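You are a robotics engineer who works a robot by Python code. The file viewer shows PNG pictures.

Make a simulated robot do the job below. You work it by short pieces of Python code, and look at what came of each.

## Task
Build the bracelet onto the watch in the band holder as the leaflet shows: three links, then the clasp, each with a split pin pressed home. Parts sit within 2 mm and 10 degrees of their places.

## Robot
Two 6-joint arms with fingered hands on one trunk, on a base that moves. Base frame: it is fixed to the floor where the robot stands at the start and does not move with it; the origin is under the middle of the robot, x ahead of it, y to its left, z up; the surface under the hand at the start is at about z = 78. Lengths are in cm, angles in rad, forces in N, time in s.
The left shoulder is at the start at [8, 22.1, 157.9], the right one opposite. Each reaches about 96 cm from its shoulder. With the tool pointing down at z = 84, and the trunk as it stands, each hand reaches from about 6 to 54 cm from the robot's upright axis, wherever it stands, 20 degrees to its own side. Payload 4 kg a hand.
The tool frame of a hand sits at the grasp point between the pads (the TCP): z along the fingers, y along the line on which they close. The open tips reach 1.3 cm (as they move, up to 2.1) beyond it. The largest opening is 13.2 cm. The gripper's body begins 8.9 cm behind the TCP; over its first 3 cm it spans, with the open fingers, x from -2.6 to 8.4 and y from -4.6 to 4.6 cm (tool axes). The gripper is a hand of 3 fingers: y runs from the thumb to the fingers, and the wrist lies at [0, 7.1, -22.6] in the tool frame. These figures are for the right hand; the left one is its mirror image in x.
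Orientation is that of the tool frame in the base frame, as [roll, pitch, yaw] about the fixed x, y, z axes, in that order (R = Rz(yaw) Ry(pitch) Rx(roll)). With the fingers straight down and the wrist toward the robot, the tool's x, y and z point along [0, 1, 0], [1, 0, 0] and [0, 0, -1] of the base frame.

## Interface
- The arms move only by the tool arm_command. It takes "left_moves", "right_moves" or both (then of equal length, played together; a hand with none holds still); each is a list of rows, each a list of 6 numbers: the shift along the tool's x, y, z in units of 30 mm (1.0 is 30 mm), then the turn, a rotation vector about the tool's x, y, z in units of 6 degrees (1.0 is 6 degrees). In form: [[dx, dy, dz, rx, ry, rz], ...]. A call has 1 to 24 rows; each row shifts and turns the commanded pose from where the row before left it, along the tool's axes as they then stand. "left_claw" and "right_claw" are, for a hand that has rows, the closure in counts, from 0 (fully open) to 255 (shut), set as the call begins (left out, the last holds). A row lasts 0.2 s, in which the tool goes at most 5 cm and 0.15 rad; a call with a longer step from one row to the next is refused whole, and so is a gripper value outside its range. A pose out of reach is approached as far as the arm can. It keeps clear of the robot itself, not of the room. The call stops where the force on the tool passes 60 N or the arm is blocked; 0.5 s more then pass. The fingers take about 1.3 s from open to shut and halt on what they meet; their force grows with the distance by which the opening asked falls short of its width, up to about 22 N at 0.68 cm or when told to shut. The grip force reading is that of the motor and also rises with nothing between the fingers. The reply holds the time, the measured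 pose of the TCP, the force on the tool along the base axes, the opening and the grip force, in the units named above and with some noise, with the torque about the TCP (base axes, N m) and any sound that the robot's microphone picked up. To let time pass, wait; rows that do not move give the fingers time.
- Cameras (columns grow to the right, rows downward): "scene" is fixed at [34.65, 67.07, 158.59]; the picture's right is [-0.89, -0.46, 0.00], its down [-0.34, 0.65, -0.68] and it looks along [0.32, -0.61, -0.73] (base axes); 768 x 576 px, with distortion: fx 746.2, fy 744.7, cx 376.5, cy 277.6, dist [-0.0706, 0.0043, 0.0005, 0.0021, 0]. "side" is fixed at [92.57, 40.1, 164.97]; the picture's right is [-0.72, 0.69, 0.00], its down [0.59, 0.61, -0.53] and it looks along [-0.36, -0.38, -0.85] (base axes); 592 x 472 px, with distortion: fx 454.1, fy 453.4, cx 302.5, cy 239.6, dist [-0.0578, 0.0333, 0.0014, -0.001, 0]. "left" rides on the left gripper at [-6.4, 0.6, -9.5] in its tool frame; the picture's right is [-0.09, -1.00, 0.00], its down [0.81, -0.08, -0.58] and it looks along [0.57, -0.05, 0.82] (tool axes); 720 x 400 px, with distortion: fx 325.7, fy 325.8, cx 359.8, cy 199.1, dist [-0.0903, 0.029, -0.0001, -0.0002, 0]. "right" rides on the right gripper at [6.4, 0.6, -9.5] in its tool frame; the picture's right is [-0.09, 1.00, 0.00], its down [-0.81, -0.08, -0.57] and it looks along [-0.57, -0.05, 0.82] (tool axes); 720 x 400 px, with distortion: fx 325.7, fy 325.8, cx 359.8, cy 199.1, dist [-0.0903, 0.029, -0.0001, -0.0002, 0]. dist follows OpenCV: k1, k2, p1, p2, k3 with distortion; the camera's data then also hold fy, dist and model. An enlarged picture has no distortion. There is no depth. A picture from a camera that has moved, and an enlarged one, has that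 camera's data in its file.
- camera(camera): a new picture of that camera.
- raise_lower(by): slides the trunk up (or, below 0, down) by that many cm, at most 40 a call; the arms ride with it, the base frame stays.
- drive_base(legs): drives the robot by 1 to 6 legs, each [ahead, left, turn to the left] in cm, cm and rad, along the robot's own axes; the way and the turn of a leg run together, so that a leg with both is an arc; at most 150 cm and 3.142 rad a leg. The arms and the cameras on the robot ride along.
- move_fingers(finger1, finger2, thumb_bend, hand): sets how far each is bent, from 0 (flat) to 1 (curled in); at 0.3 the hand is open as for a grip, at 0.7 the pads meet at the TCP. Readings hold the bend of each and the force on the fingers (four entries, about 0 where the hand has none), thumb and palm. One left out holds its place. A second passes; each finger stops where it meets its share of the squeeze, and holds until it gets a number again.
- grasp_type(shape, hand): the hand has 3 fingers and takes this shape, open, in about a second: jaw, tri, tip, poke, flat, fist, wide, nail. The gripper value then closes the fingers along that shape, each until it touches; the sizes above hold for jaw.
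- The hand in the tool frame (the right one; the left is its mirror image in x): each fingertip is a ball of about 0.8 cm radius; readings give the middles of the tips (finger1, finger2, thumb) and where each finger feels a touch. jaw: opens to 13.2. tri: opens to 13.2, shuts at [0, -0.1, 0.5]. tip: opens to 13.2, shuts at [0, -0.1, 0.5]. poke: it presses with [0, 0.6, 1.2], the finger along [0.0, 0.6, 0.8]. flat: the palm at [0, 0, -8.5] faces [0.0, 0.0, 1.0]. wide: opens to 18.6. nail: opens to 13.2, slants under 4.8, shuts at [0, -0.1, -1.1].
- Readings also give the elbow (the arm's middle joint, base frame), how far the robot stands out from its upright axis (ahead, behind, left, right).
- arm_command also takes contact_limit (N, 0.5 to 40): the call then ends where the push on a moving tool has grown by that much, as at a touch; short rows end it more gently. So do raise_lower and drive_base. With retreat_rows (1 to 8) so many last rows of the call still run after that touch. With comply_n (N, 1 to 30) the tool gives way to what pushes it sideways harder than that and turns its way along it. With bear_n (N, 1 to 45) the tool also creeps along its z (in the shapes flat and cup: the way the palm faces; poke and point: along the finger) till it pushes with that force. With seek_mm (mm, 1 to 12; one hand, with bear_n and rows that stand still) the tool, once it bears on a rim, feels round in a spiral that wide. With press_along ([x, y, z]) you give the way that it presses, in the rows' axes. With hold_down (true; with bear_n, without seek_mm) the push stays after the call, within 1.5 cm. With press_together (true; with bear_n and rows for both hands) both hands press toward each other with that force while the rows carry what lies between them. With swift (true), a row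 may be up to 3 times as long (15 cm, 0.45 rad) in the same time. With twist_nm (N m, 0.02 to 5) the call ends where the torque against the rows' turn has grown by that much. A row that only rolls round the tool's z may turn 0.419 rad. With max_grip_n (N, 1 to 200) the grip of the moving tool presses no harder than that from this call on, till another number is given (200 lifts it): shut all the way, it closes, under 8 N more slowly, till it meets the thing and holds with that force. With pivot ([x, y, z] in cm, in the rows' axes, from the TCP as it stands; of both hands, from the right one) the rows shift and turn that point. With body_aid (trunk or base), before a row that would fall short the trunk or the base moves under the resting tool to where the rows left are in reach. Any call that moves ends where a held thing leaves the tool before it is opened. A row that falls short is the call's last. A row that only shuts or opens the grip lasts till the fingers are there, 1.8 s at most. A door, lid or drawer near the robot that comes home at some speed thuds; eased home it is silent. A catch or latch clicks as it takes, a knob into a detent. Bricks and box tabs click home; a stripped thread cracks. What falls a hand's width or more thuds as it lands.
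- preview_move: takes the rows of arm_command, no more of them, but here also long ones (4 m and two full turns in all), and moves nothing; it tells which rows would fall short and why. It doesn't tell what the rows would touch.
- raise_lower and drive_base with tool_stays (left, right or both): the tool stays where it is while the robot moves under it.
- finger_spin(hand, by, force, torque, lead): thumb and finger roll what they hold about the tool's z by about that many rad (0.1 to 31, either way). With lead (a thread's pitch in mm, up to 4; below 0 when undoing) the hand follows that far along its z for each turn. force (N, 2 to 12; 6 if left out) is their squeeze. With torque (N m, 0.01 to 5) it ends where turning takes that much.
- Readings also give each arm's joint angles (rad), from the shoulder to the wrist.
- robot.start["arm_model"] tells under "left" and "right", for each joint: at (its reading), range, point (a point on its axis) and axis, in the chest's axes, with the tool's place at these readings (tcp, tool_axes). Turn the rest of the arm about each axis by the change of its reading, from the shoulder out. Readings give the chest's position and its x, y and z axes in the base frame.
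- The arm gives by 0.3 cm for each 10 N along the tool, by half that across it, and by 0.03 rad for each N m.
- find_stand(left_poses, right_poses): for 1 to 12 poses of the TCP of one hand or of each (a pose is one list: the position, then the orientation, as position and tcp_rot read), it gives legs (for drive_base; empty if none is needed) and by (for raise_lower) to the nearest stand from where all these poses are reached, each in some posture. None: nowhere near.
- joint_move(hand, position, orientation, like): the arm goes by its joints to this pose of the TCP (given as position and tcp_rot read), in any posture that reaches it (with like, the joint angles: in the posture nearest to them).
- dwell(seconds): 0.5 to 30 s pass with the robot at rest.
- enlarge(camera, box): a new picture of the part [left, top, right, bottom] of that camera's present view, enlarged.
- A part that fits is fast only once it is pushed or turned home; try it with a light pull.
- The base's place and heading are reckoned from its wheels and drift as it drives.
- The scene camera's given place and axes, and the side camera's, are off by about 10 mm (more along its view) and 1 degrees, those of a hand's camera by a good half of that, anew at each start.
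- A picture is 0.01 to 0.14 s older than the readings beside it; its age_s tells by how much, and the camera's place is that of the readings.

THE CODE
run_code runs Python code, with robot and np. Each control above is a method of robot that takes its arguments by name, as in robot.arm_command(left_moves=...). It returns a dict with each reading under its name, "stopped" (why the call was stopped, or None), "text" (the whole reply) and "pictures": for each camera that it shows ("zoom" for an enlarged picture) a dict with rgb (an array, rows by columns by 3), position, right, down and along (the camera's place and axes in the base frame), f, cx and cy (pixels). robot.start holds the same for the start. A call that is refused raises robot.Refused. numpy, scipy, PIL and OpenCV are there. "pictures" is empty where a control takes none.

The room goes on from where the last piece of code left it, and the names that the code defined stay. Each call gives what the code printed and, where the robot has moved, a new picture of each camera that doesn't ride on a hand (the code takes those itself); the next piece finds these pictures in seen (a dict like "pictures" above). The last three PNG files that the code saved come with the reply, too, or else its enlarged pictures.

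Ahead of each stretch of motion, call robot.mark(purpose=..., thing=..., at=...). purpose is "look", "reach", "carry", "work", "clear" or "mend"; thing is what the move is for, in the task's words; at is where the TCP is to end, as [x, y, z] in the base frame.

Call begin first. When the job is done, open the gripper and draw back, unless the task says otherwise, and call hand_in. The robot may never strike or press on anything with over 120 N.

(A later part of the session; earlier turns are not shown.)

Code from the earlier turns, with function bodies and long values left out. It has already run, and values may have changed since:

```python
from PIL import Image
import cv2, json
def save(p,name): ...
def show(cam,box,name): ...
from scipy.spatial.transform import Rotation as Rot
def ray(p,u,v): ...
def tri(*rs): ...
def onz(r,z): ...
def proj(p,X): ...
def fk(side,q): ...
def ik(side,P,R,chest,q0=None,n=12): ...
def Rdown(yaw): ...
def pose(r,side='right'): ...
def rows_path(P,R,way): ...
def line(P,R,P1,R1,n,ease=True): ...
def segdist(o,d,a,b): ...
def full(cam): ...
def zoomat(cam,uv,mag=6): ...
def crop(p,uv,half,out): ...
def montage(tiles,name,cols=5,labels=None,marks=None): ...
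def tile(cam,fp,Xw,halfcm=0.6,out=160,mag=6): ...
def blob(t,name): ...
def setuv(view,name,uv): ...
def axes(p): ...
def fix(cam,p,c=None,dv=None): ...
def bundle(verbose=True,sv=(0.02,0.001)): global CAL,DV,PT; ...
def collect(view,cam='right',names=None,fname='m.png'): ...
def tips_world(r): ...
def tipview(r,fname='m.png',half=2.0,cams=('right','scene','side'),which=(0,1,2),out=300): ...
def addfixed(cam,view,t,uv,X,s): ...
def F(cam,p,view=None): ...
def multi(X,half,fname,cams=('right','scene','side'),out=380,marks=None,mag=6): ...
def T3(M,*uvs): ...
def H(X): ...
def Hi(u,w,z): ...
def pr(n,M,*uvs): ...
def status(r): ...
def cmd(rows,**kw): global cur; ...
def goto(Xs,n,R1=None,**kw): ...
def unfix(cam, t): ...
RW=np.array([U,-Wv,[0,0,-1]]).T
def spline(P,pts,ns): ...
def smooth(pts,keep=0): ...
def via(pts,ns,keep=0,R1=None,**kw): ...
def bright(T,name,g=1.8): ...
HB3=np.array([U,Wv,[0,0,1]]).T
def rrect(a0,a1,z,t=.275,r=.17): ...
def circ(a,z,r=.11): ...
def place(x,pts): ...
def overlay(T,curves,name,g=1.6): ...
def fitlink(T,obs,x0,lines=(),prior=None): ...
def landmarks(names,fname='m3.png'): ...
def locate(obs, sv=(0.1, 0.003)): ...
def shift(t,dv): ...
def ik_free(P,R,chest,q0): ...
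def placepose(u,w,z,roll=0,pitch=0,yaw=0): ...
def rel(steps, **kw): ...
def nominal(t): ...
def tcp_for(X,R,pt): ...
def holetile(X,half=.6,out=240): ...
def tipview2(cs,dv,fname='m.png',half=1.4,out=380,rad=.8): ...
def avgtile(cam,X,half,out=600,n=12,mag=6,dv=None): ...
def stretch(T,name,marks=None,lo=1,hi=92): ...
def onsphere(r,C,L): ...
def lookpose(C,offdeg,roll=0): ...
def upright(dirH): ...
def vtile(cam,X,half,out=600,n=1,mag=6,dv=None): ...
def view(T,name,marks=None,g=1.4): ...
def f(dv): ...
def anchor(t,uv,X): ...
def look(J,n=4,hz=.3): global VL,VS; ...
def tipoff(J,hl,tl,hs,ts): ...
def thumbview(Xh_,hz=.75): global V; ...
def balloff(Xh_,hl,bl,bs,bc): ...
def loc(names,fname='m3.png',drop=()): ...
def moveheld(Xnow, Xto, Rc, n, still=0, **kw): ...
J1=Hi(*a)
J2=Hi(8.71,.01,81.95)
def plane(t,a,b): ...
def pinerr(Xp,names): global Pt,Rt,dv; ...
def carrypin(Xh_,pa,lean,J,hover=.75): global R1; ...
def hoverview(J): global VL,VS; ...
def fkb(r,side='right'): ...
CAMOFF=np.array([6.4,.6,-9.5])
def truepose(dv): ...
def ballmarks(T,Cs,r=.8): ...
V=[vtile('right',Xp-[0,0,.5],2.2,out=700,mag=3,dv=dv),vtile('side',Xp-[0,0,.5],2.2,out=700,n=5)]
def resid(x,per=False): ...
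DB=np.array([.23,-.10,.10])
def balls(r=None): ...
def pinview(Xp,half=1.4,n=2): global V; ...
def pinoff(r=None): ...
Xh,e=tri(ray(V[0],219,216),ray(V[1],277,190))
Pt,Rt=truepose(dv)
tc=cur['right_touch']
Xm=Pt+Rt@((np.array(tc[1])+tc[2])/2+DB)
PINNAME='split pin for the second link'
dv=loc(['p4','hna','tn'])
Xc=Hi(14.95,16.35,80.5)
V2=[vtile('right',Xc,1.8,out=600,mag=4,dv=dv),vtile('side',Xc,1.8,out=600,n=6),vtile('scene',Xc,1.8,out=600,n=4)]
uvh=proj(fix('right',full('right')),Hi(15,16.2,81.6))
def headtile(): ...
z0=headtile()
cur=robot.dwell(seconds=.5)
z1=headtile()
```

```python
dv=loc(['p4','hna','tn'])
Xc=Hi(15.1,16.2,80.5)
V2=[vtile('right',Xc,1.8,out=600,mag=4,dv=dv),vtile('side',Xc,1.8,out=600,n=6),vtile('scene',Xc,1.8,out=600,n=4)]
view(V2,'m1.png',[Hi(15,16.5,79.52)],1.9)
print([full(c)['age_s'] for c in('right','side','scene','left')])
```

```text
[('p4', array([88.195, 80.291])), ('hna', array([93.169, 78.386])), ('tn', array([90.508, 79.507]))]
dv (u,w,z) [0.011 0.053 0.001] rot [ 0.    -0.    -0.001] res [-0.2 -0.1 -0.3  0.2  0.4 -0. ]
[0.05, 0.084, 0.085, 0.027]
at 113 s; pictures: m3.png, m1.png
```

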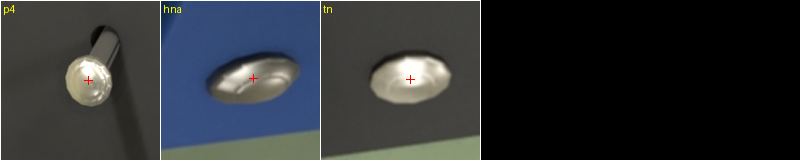

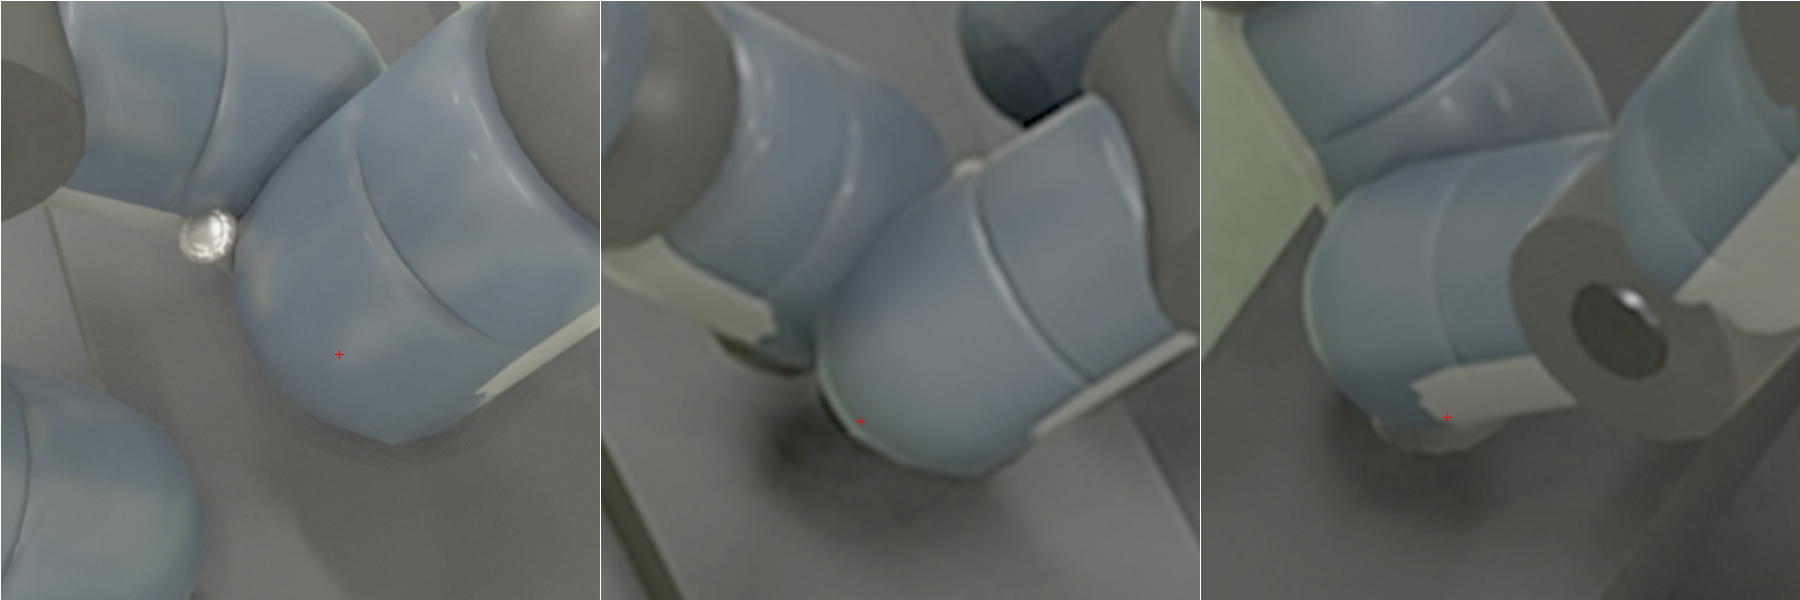

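```python
robot.mark(purpose='mend',thing='split pin for the second link, back into its tray hole',at=[float(v) for v in Hi(15.22,16.6,81.15)])
rel([(-.08,.48,-.36)]);pinoff()
dv=loc(['p4','hna','tn'])
Xc=Hi(15.05,16.4,80.5)
V2=[vtile('right',Xc,1.8,out=600,mag=4,dv=dv),vtile('side',Xc,1.8,out=600,n=3),vtile('scene',Xc,1.8,out=600,n=2)]
view(V2,'m1.png',[Hi(15,16.5,79.52)],1.9)
import os
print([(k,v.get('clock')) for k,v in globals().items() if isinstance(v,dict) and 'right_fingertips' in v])
print(os.listdir('.'))
```

```text
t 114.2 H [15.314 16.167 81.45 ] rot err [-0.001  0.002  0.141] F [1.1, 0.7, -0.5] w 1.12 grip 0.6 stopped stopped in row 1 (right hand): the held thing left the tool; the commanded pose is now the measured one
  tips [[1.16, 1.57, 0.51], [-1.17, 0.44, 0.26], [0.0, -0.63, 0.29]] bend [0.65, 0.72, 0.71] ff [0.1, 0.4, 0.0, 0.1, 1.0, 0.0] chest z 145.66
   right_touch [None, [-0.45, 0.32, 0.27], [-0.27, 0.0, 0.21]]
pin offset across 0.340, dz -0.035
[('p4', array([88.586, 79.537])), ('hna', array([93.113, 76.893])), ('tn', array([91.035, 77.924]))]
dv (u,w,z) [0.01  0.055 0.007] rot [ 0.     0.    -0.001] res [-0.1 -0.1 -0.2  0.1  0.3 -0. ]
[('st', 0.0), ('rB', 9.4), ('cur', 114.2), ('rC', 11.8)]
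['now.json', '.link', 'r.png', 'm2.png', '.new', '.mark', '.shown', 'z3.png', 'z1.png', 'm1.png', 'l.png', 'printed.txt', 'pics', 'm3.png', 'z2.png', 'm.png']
at 114 s; pictures: scene, side, m3.png, m1.png
```

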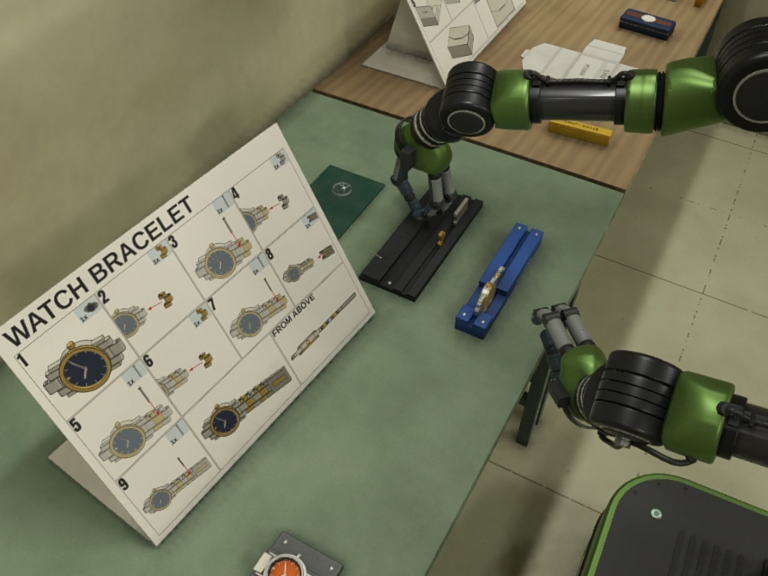

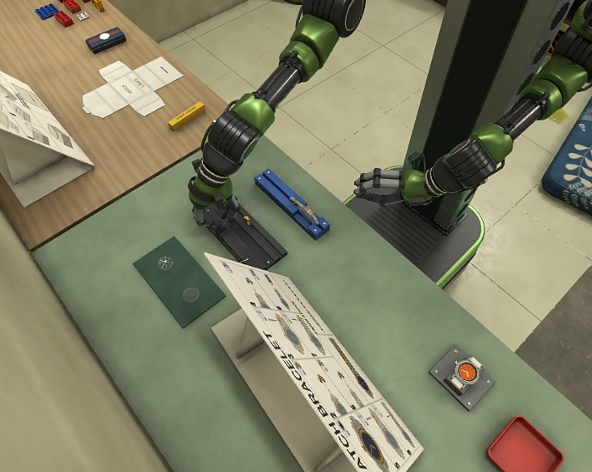

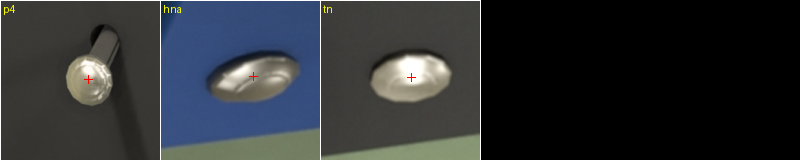

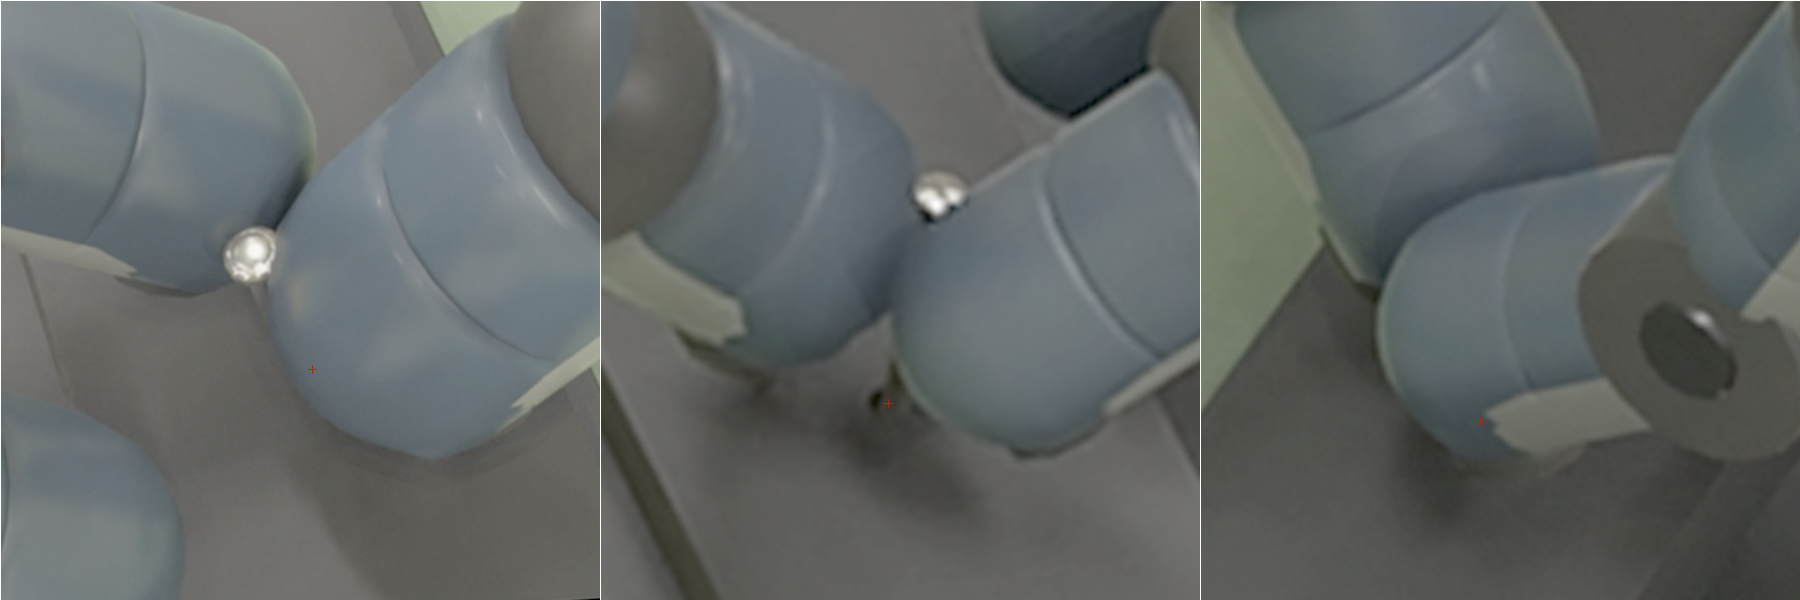

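```python
Xh,e=tri(ray(V2[0],250,255),ray(V2[1],338,193));print('head',H(Xh),e)
Pt,Rt=truepose(dv);print('in tool',Rt.T@(Xh-Pt)-DB,'hole in tool',Rt.T@(Hi(15,16.5,79.52)-Pt)-DB)
fs=sorted(os.listdir('pics'));print(len(fs),fs[:10],fs[-10:])
```

```text
head [15.157 16.088 81.306] [np.float64(0.01862279182657896), np.float64(0.018622791826570492)]
in tool [-0.294  0.15   0.049] hole in tool [-0.511 -0.236  1.834]
1974 ['000_left.json', '000_left.png', '000_right.json', '000_right.png', '000_scene.json', '000_scene.png', '000_side.json', '000_side.png', '001_scene.json', '001_scene.png'] ['992_zoom.json', '992_zoom.png', '993_zoom.json', '993_zoom.png', '994_scene.json', '994_scene.png', '994_side.json', '994_side.png', '995_right.json', '995_right.png']
at 114 s; pictures: none, as the robot has not moved
```

```python
import json
idx=sorted([(int(f.split('_')[0]),f) for f in fs if f.endswith('_right.json')])
print(json.load(open('pics/'+idx[5][1])))
last=None
for n,f in idx:
    j=json.load(open('pics/'+f));p=H(np.array(j['position']))
    if last is None or np.linalg.norm(p-last)>.02: print(n,p.round(2),j.get('age_s'),end=' | ')
    last=p
```

```text
{'position': [57.9, -19.04, 117.66], 'right': [-0.9913, 0.1313, 0.0025], 'down': [0.1088, 0.8105, 0.5756], 'along': [0.0736, 0.5708, -0.8177], 'f': 325.7, 'cx': 359.8, 'cy': 199.1, 'fy': 325.8, 'dist': [-0.0903, 0.029, -0.0001, -0.0002, 0], 'model': 'radial', 'age_s': 0.043}
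0 [ 22.76  12.91 109.89] 0.02 | 29 [ 21.36   6.8  117.66] 0.043 | 70 [ 21.4    6.68 101.75] 0.027 | 149 [ 9.32 10.3  93.77] 0.031 | 175 [ 9.41 10.3  90.5 ] 0.019 | 182 [ 9.43 10.27 90.5 ] 0.027 | 196 [15.3  -0.69 92.94] 0.024 | 224 [ 8.78  2.8  94.32] 0.04 | 244 [ 8.86  2.84 93.48] 0.041 | 250 [ 8.73  2.76 93.54] 0.023 | 256 [ 8.76  2.65 93.48] 0.029 | 262 [19.03  1.06 91.48] 0.042 | 271 [17.17  1.11 91.54] 0.05 | 282 [17.03  1.04 91.6 ] 0.049 | 293 [11.97 15.32 90.57] 0.031 | 322 [12.08 15.09 90.34] 0.034 | 328 [12.18 15.01 90.36] 0.04 | 336 [14.64 -1.03 94.12] 0.022 | 429 [15.64 -0.25 91.75] 0.019 | 440 [13.14 -4.19 95.12] 0.035 | 467 [12.94 -7.09 93.46] 0.018 | 494 [11.77  7.21 92.97] 0.044 | 497 [11.73  6.96 90.65] 0.05 | 517 [11.68  6.66 90.8 ] 0.021 | 522 [11.69  6.68 90.79] 0.027 | 531 [13.92 -4.39 92.92] 0.025 | 547 [13.42 -4.2  91.64] 0.034 | 558 [12.54 -4.23 91.6 ] 0.042 | 567 [12.54 -4.19 91.7 ] 0.031 | 577 [16.7  14.74 90.87] 0.05 | 586 [16.57 14.63 90.84] 0.019 | 652 [16.55 14.63 90.83] 0.045 | 673 [18.46 12.1  88.92] 0.037 | 687 [18.48 12.13 88.75] 0.024 | 717 [15.49 15.87 91.33] 0.026 | 728 [15.62 15.9  91.49] 0.03 | 735 [15.45 15.76 91.43] 0.05 | 741 [15.48 15.75 91.38] 0.039 | 750 [15.48 15.72 91.39] 0.044 | 763 [16.81 14.42 90.74] 0.049 | 770 [16.81 14.44 90.74] 0.037 | 782 [16.79 14.43 90.72] 0.042 | 807 [16.59 12.52 94.7 ] 0.047 | 809 [21.33 14.49 90.71] 0.044 | 818 [21.32 14.5  90.79] 0.046 | 832 [21.46 14.58 90.62] 0.032 | 840 [21.6  14.6  90.71] 0.019 | 876 [21.44 14.59 90.87] 0.045 | 928 [21.43 14.53 90.95] 0.038 | 981 [21.45 14.57 90.96] 0.05 |
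at 114 s; pictures: none, as the robot has not moved
```

```python
def ld(f):
    j=json.load(open('pics/'+f));j['rgb']=np.asarray(Image.open('pics/'+f[:-5]+'.png').convert('RGB'));return j
al=sorted([(int(f.split('_')[0]),f) for f in fs if f.endswith('.json')])
out=[]
for n,f in al:
    if 322<=n<=440:
        j=json.load(open('pics/'+f));p=H(np.array(j['position']));out.append((n,f.split('_')[1][:-5],tuple(p.round(0)),round(j['f'])))
print([(a,b[0],('R' if 88<c[2]<96 and c[0]>5 else 'L' if c[2]<120 else 'S'),d) for a,b,c,d in out])
ims=[]
for n in(322,328,336,429):
    j=ld('%03d_right.json'%n);ims.append(cv2.resize(j['rgb'][130:250,270:450],None,fx=4,fy=4,interpolation=cv2.INTER_CUBIC))
Image.fromarray(np.vstack([np.hstack(ims[:2]),np.hstack(ims[2:])])).save('m1.png')
```

```text
[(322, 'r', 'R', 326), (323, 'z', 'R', 1927), (324, 'z', 'R', 1823), (325, 'z', 'R', 1720), (326, 'r', 'R', 326), (328, 'r', 'R', 326), (329, 'z', 'R', 1284), (330, 's', 'S', 746), (331, 'z', 'S', 2972), (332, 's', 'S', 454), (333, 'z', 'S', 1809), (334, 's', 'S', 746), (334, 's', 'S', 454), (336, 'r', 'R', 326), (337, 'r', 'R', 326), (338, 'z', 'R', 958), (339, 's', 'S', 746), (340, 'z', 'S', 2217), (341, 's', 'S', 454), (342, 'z', 'S', 1355), (343, 's', 'S', 746), (343, 's', 'S', 454), (344, 's', 'S', 454), (345, 'z', 'S', 2709), (346, 'z', 'S', 2709), (347, 'z', 'S', 2707), (348, 'z', 'S', 2726), (349, 'z', 'S', 2723), (350, 'z', 'S', 2723), (351, 'z', 'S', 2707), (352, 'z', 'S', 2723), (353, 'z', 'S', 2735), (354, 'z', 'S', 2707), (355, 'z', 'S', 2726), (356, 'z', 'S', 2707), (357, 'z', 'S', 2709), (358, 'z', 'S', 2707), (359, 'z', 'S', 2709), (360, 'z', 'S', 2707), (361, 's', 'S', 746), (362, 'z', 'S', 4451), (363, 'z', 'S', 4451), (364, 'z', 'S', 4455), (365, 'z', 'S', 4451), (366, 'z',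 'S', 4451), (367, 'z', 'S', 4451), (368, 'z', 'S', 4451), (369, 'z', 'S', 4451), (370, 'r', 'R', 326), (371, 'z', 'R', 1915), (372, 'z', 'R', 1724), (373, 'r', 'R', 326), (374, 'z', 'R', 1927), (375, 'z', 'R', 1946), (376, 'z', 'R', 1946), (377, 'r', 'R', 326), (379, 's', 'S', 746), (379, 's', 'S', 454), (381, 'l', 'L', 326), (382, 'z', 'L', 1253), (383, 's', 'S', 746), (383, 's', 'S', 454), (384, 'l', 'L', 326), (385, 'z', 'L', 1883), (386, 'z', 'L', 1881), (387, 's', 'S', 454), (388, 'z', 'S', 2709), (389, 'z', 'S', 2735), (390, 'z', 'S', 2707), (391, 'z', 'S', 2723), (392, 'z', 'S', 2707), (393, 'z', 'S', 2735), (394, 's', 'S', 746), (395, 'z', 'S', 4451), (396, 'z', 'S', 4451), (397, 'l', 'L', 326), (398, 'z', 'L', 1905), (399, 'l', 'L', 326), (400, 'z', 'L', 1883), (401, 'l', 'L', 326), (402, 'z', 'L', 1866), (404, 'l', 'L', 326), (405, 'z', 'L', 1910), (406, 's', 'S', 454), (407, 'z', 'S', 2709), (408, 'z', 'S', 2723), (409, 'z', 'S', 2707), (410, 'z', 'S', 2726), (411, 's', 'S', 746), (411, 's', 'S', 454), (413, 'l', 'L', 326), (414, 'z', 'L', 1910), (415, 's', 'S', 454), (416, 'z', 'S', 2709), (417, 'z', 'S', 2735), (418, 's', 'S', 746), (419, 'z', 'S', 4451), (420, 's', 'S', 746), (420, 's', 'S', 454), (422, 'l', 'L', 326), (423, 'z', 'L', 1910), (424, 's', 'S', 454), (425, 'z', 'S', 2709), (426, 'z', 'S', 2735), (427, 's', 'S', 746), (428, 'z', 'S', 4451), (429, 'r', 'R', 326), (430, 'z', 'R', 1286), (431, 's', 'S', 746), (431, 's', 'S', 454), (434, 'l', 'L', 326), (435, 'z', 'L', 1246), (436, 's', 'S', 454), (437, 'z', 'S', 2723), (438, 's', 'S', 746), (439, 'z', 'S', 4451), (440, 'r', 'R', 326)]
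at 114 s; pictures: m1.png
```

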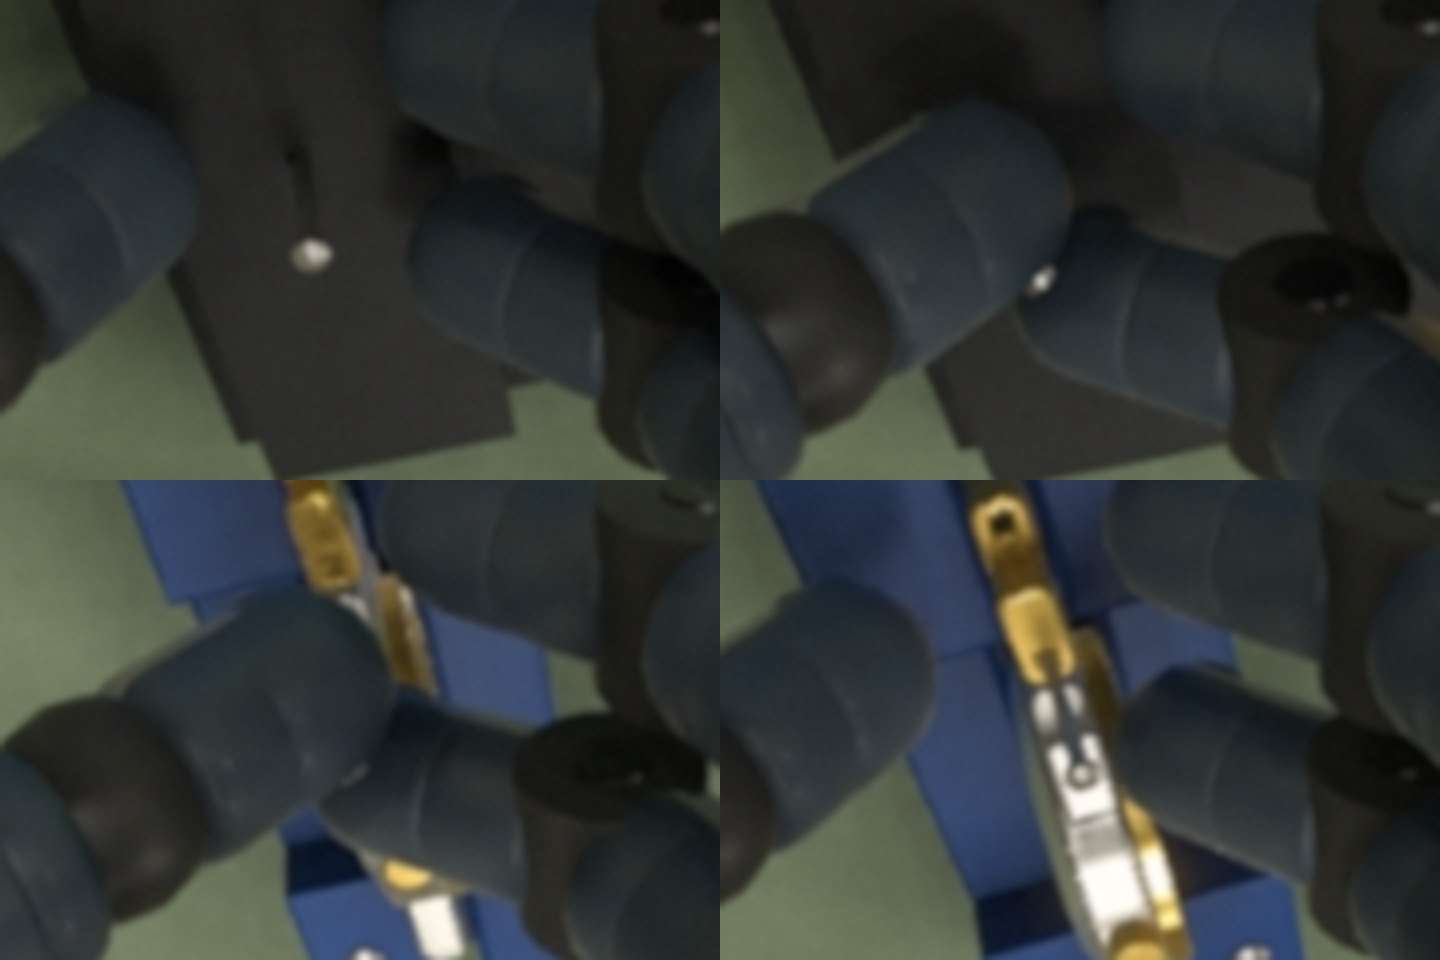

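```python
ims=[ld('%03d_zoom.json'%n)['rgb'] for n in(329,338,371,372,382,385,398,405)]
ims=[np.clip(255*(cv2.resize(i,(720,400))/255.)**.65,0,255).astype(np.uint8) for i in ims]
Image.fromarray(np.vstack([np.hstack(ims[0:2]),np.hstack(ims[2:4])])).save('m1.png')
Image.fromarray(np.vstack([np.hstack(ims[4:6]),np.hstack(ims[6:8])])).save('m2.png')
```

```text
at 114 s; pictures: m1.png, m2.png
```

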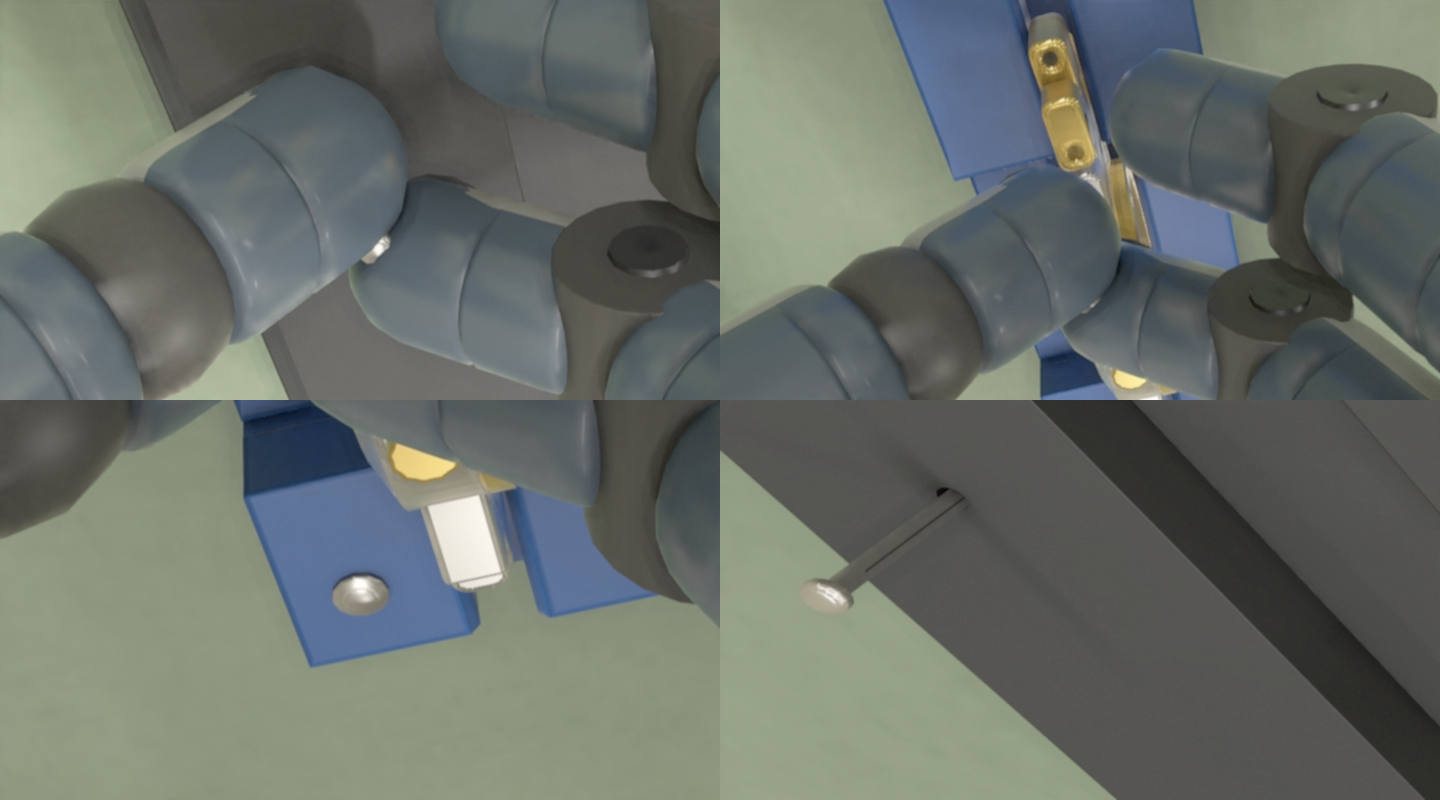

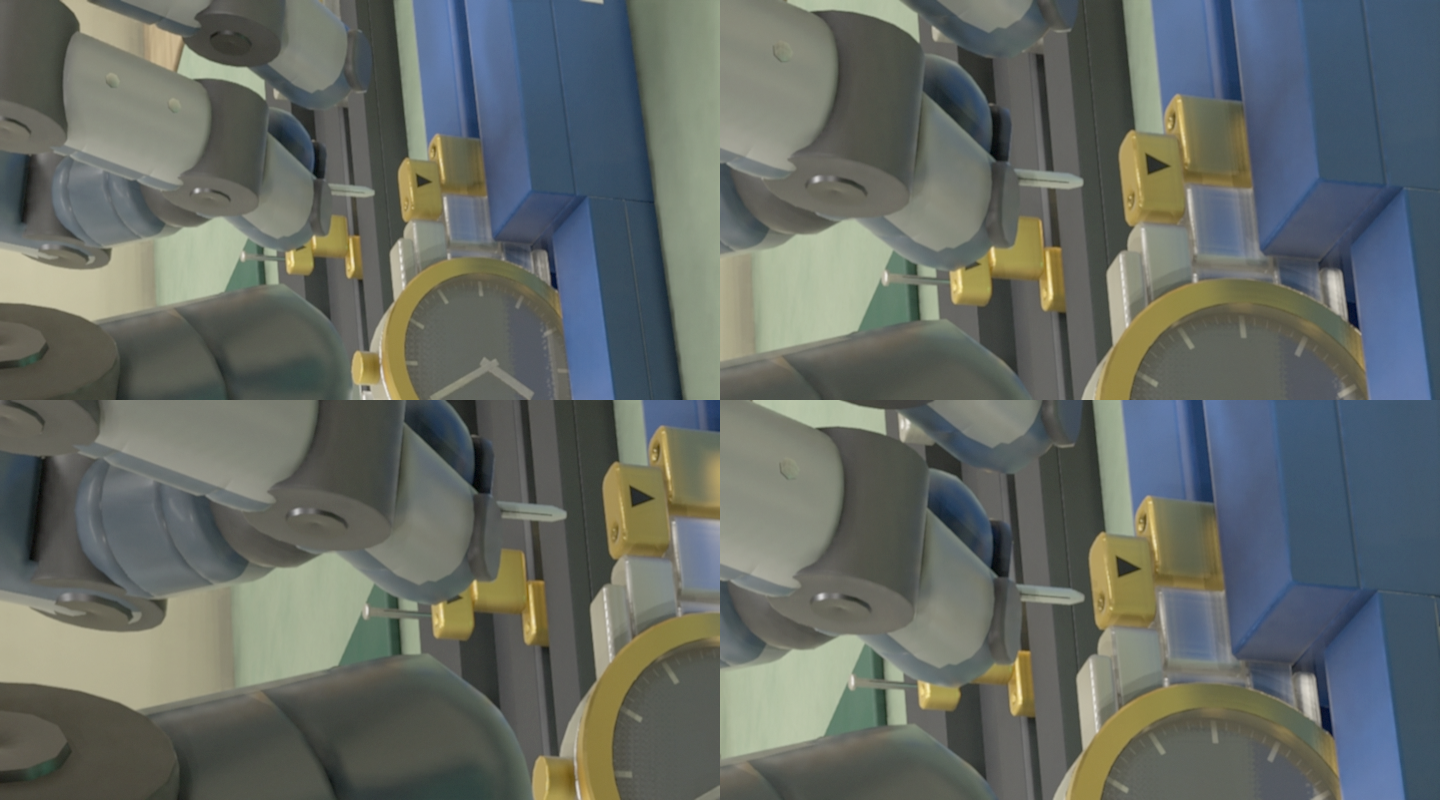

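```python
def toolfromcam(j):
    M=axes(j);Mn=np.array([[-0.0916,0.9958,-0.0004],[-0.8151,-0.0752,-0.5744],[-0.5721,-0.0523,0.8186]]).T
    R=M@np.linalg.inv(Mn);return np.array(j['position'])-R@CAMOFF,R
for n in (322,328,336,377):
    P,R=toolfromcam(ld('%03d_right.json'%n));print(n,H(P),Rot.from_matrix(RW.T@R).as_rotvec())
jl=ld('382_zoom.json');print(jl['rgb'].shape,H(np.array(jl['position'])))
jl2=ld('385_zoom.json');print(jl2['rgb'].shape,H(np.array(jl2['position'])))
js=ld('388_zoom.json');acc=js['rgb'];print(acc.shape)
Image.fromarray(np.clip(255*(acc/255.)**.7,0,255).astype(np.uint8)).save('m1.png')
Image.fromarray(np.clip(255*(jl2['rgb']/255.)**.7,0,255).astype(np.uint8)).save('m2.png')
print(proj(fix('left',jl2),J1),proj(fix('side',js),J1))
```

```text
322 [ 5.313 16.237 81.148] [-0.038 -0.052  0.136]
328 [ 5.425 16.165 81.164] [-0.037 -0.051  0.137]
336 [ 7.929  0.15  84.891] [-0.038 -0.046  0.143]
377 [ 7.929  0.15  84.891] [-0.038 -0.046  0.143]
(399, 720, 3) [ -4.614 -21.322  90.36 ]
(399, 720, 3) [ -4.614 -21.322  90.36 ]
(476, 592, 3)
[413.008 205.407] [297.731 259.793]
at 114 s; pictures: m1.png, m2.png
```

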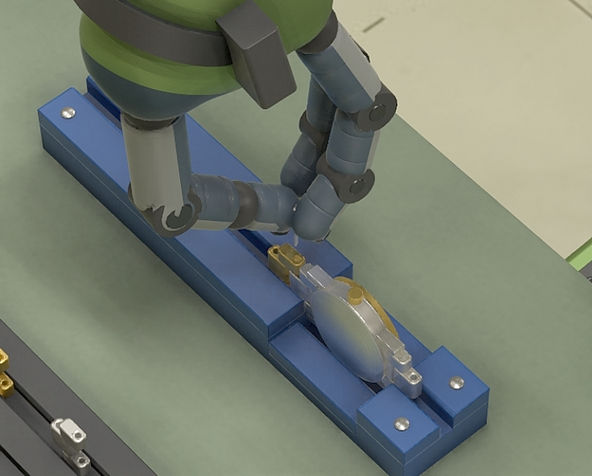

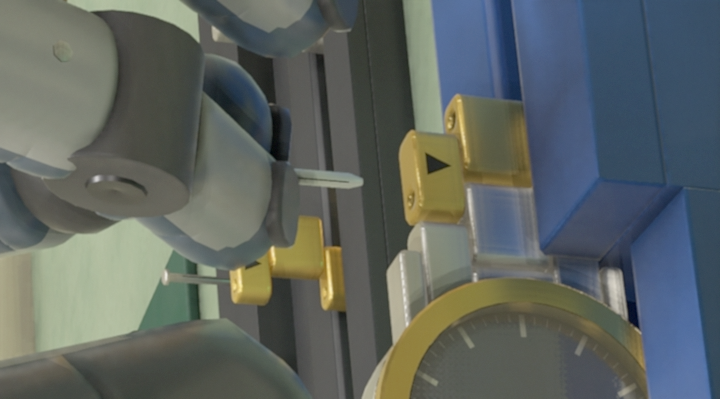

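```python
def rawview(z,j0=None,out=560,span=70,c=(358,200)):
    # resample an enlarged picture of the right hand camera into fixed camera coordinates
    k=out/span;Kv=np.array([[325.7*k,0,(359.8-c[0])*k+out/2],[0,325.7*k,(199.1-c[1])*k+out/2],[0,0,1]])
    Kz=np.array([[z['f'],0,z['cx']],[0,z['f'],z['cy']],[0,0,1]])
    Hm=Kv@axes(j0).T@axes(z)@np.linalg.inv(Kz)
    im=cv2.warpPerspective(np.asarray(z['rgb']).astype(np.uint8),Hm,(out,out),flags=cv2.INTER_CUBIC)
    return np.clip(255*(im/255.)**.6,0,255).astype(np.uint8)
rs=[n for n,f in al if f.endswith('right.json')];zs=[n for n,f in al if f.endswith('zoom.json') and n>930]
cand=[]
for n in zs:
    j=json.load(open('pics/%03d_zoom.json'%n));p=H(np.array(j['position']))
    if p[2]<100 and p[0]>10 and 1200<j['f']<1400: cand.append(n)
print(cand,rs[-14:])
def prevright(n): return ld('%03d_right.json'%max(r for r in rs if r<n))
ims=[rawview(ld('%03d_zoom.json'%n),prevright(n)) for n in [329,338]+cand[:4]]
Image.fromarray(np.vstack([np.hstack(ims[:3]),np.hstack(ims[3:6])])).save('m1.png')
```

```text
[933, 940, 963, 986] [919, 924, 926, 928, 932, 937, 939, 953, 958, 962, 976, 981, 985, 995]
at 114 s; pictures: m1.png
```

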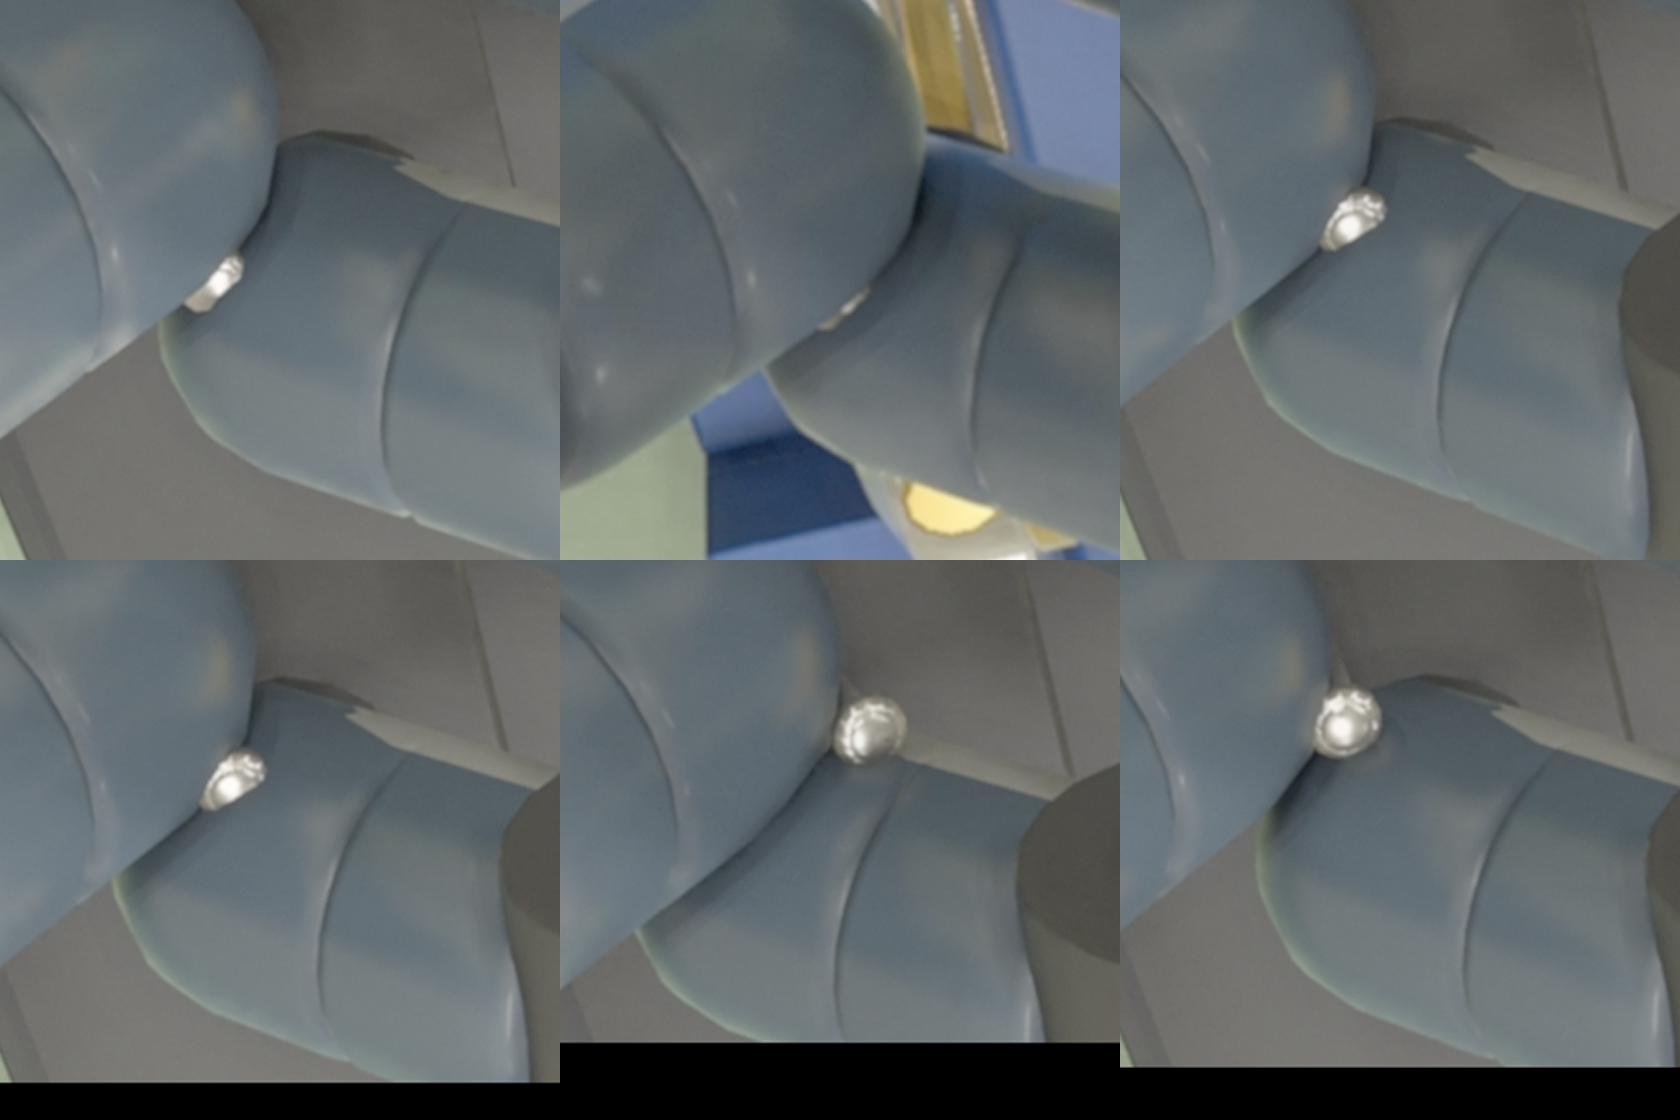

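```python
robot.mark(purpose='mend',thing='split pin for the second link, new grip under its head',at=[float(v) for v in Hi(15.4,16.15,81.15)])
rel([(.05,0,-.14),(.05,0,-.16)],right_claw=222)
dv=loc(['p4','hna','tn'])
Xc=Hi(15.05,16.4,80.6)
V2=[vtile('right',Xc,1.4,out=560,mag=4,dv=dv),vtile('side',Xc,1.4,out=560,n=3),vtile('scene',Xc,1.4,out=560,n=2)]
view(V2,'m1.png',[Hi(15,16.5,79.52),Hi(15,16.5,81.13)],1.7)
```

```text
t 115.2 H [15.487 16.094 81.14 ] rot err [-0.001  0.002  0.139] F [-0.8, 0.1, -0.4] w 1.76 grip 0.1 stopped None
  tips [[1.16, 1.57, 0.51], [-1.23, 1.68, 0.62], [-0.04, -1.8, 0.34]] bend [0.65, 0.64, 0.64] ff [0.0, 0.0, 0.1, 0.1, 0.0, 0.1] chest z 145.66
[('p4', array([71.79 , 82.344])), ('hna', array([80.784, 84.042])), ('tn', array([75.797, 84.406]))]
dv (u,w,z) [-0.009 -0.062 -0.036] rot [ 0.    -0.    -0.001] res [ 0.  -0.2 -0.3  0.1  0.3  0.1]
at 115 s; pictures: scene, side, m3.png, m1.png
```

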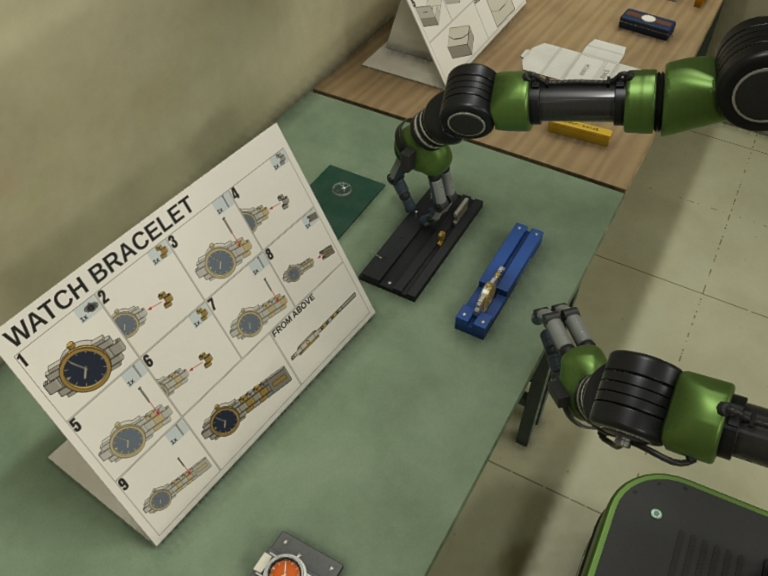

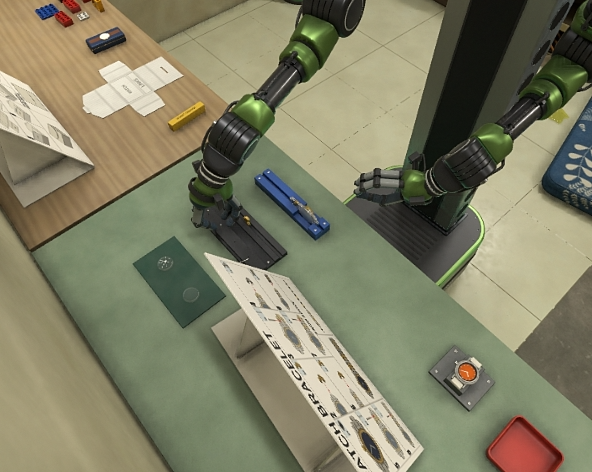

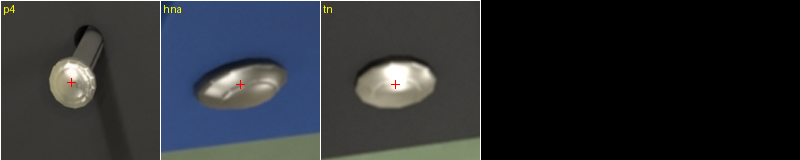

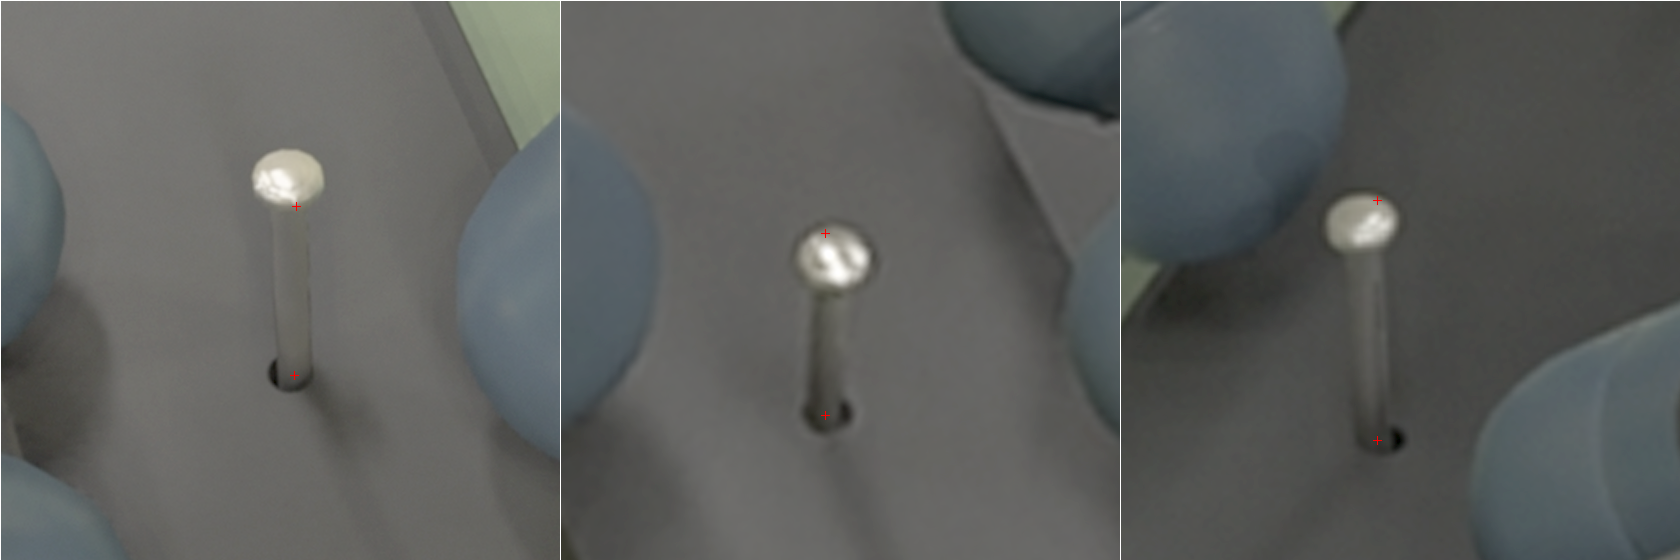

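```python
Xh,e=tri(ray(V2[0],288,178),ray(V2[1],274,257),ray(V2[2],242,222));print('head',H(Xh),np.round(e,3))
Xo,e=tri(ray(V2[0],290,373),ray(V2[1],268,413),ray(V2[2],261,440));print('hole',H(Xo),np.round(e,3))
def intool(X):
    Pt,Rt=truepose(dv);return Rt.T@(X-Pt)-DB
print('head',intool(Xh),'shaft at ball level',intool(Xh+(Xo-Xh)*.25),'hole',intool(Xo),'TCP',H(truepose(dv)[0]))
```

```text
head [14.835 16.513 81.133] [0.007 0.014 0.014]
hole [14.992 16.481 79.543] [0.006 0.008 0.004]
head [-0.71  -0.249 -0.052] shaft at ball level [-0.671 -0.247  0.345] hole [-0.554 -0.24   1.538] TCP [15.262 16.1   81.182]
at 115 s; pictures: none, as the robot has not moved
```

```python
Xs=Xh+(Xo-Xh)*.22;MID=np.array([-.595,-.10,0])
d=intool(Xs)-MID;d[2]=0;P,R=pose(cur);dH=HB3.T@(R@d);print(dH)
rel([dH*.5,dH*.5])
dv=loc(['p4','hna','tn']);print('shaft',intool(Xs),'head',intool(Xh))
if np.linalg.norm((intool(Xs)-MID)[:2])<.07:
    cur=robot.move_fingers(hand='right',finger2=.710,thumb_bend=.708);status(cur)
    dv=loc(['p4','hna','tn']);pinview(Xh)
```

```text
[-0.06   0.157 -0.   ]
t 115.7 H [15.401 16.231 81.18 ] rot err [-0.001  0.002  0.139] F [-0.4, -0.4, 0.1] w 1.75 grip 0.2 stopped None
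  tips [[1.16, 1.57, 0.51], [-1.2, 1.68, 0.5], [-0.04, -1.8, 0.34]] bend [0.65, 0.64, 0.65] ff [0.1, 0.1, 0.0, 0.1, 0.0, 0.0] chest z 145.66
[('p4', array([82.116, 97.114])), ('hna', array([76.237, 84.186])), ('tn', array([81.181, 85.377]))]
dv (u,w,z) [ 0.113 -0.034  0.017] rot [ 0.     0.    -0.002] res [-0.  -0.3 -0.2  0.   0.2  0.2]
shaft [-0.672 -0.16   0.262] head [-0.707 -0.162 -0.088]
at 116 s; pictures: scene, side, m3.png
```

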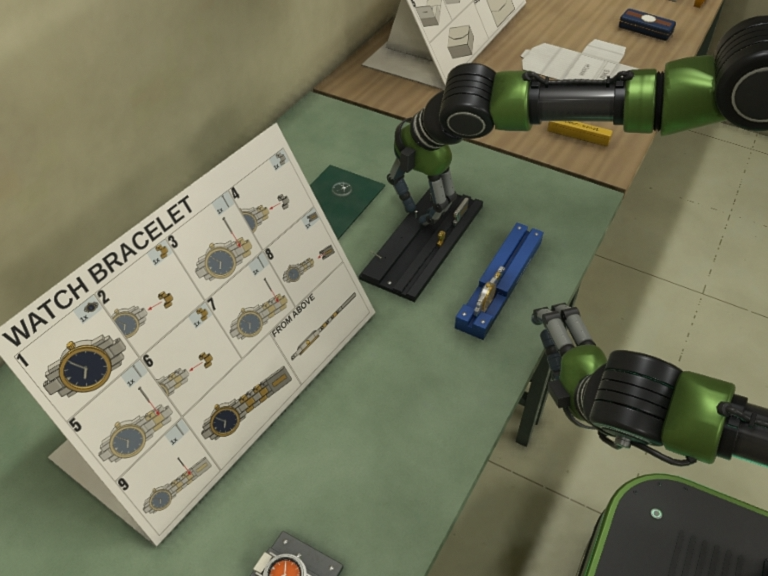

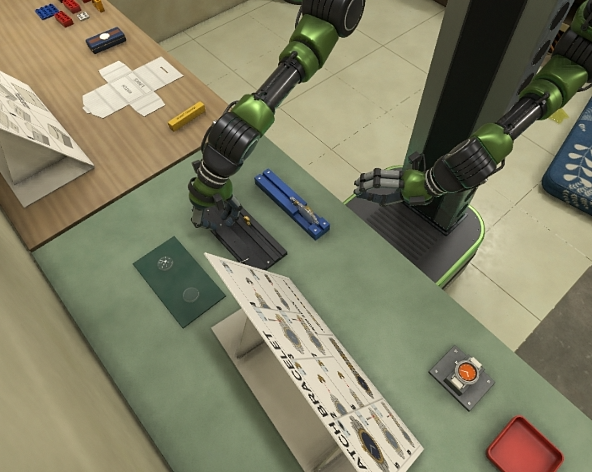

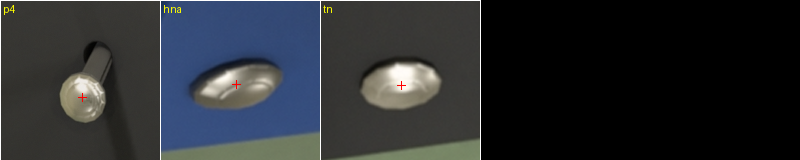

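```python
cur=robot.move_fingers(hand='right',finger2=.714,thumb_bend=.705);status(cur)
dv=loc(['p4','hna','tn']);pinview(Xh)
def handtile(span=70,c=(358,200),out=560):
    p=full('right');z=robot.enlarge(camera='right',box=[c[0]-65,c[1]-36,c[0]+65,c[1]+36])['pictures']['zoom']
    return rawview(z,p,out,span,c)
HT=[handtile()];Image.fromarray(HT[-1]).save('m2.png')
```

```text
t 117.0 H [15.391 16.23  81.18 ] rot err [-0.001  0.002  0.139] F [-0.1, -0.5, 1.2] w 1.28 grip 0.0 stopped None
  tips [[1.16, 1.57, 0.51], [-1.2, 0.72, 0.41], [-0.01, -0.85, 0.42]] bend [0.65, 0.71, 0.71] ff [0.1, 0.0, 0.1, 0.0, 0.0, 0.1] chest z 145.66
   left_mean force [-0.1, 0.29, -0.17]
   right_mean force [0.19, 0.04, -0.1]
[('p4', array([83.51 , 96.252])), ('hna', array([78.546, 83.534])), ('tn', array([82.859, 85.274]))]
dv (u,w,z) [ 0.109 -0.02   0.015] rot [ 0.     0.    -0.002] res [-0.1 -0.3 -0.2  0.1  0.3  0.1]
at 117 s; pictures: scene, side, m3.png, m1.png, m2.png
```

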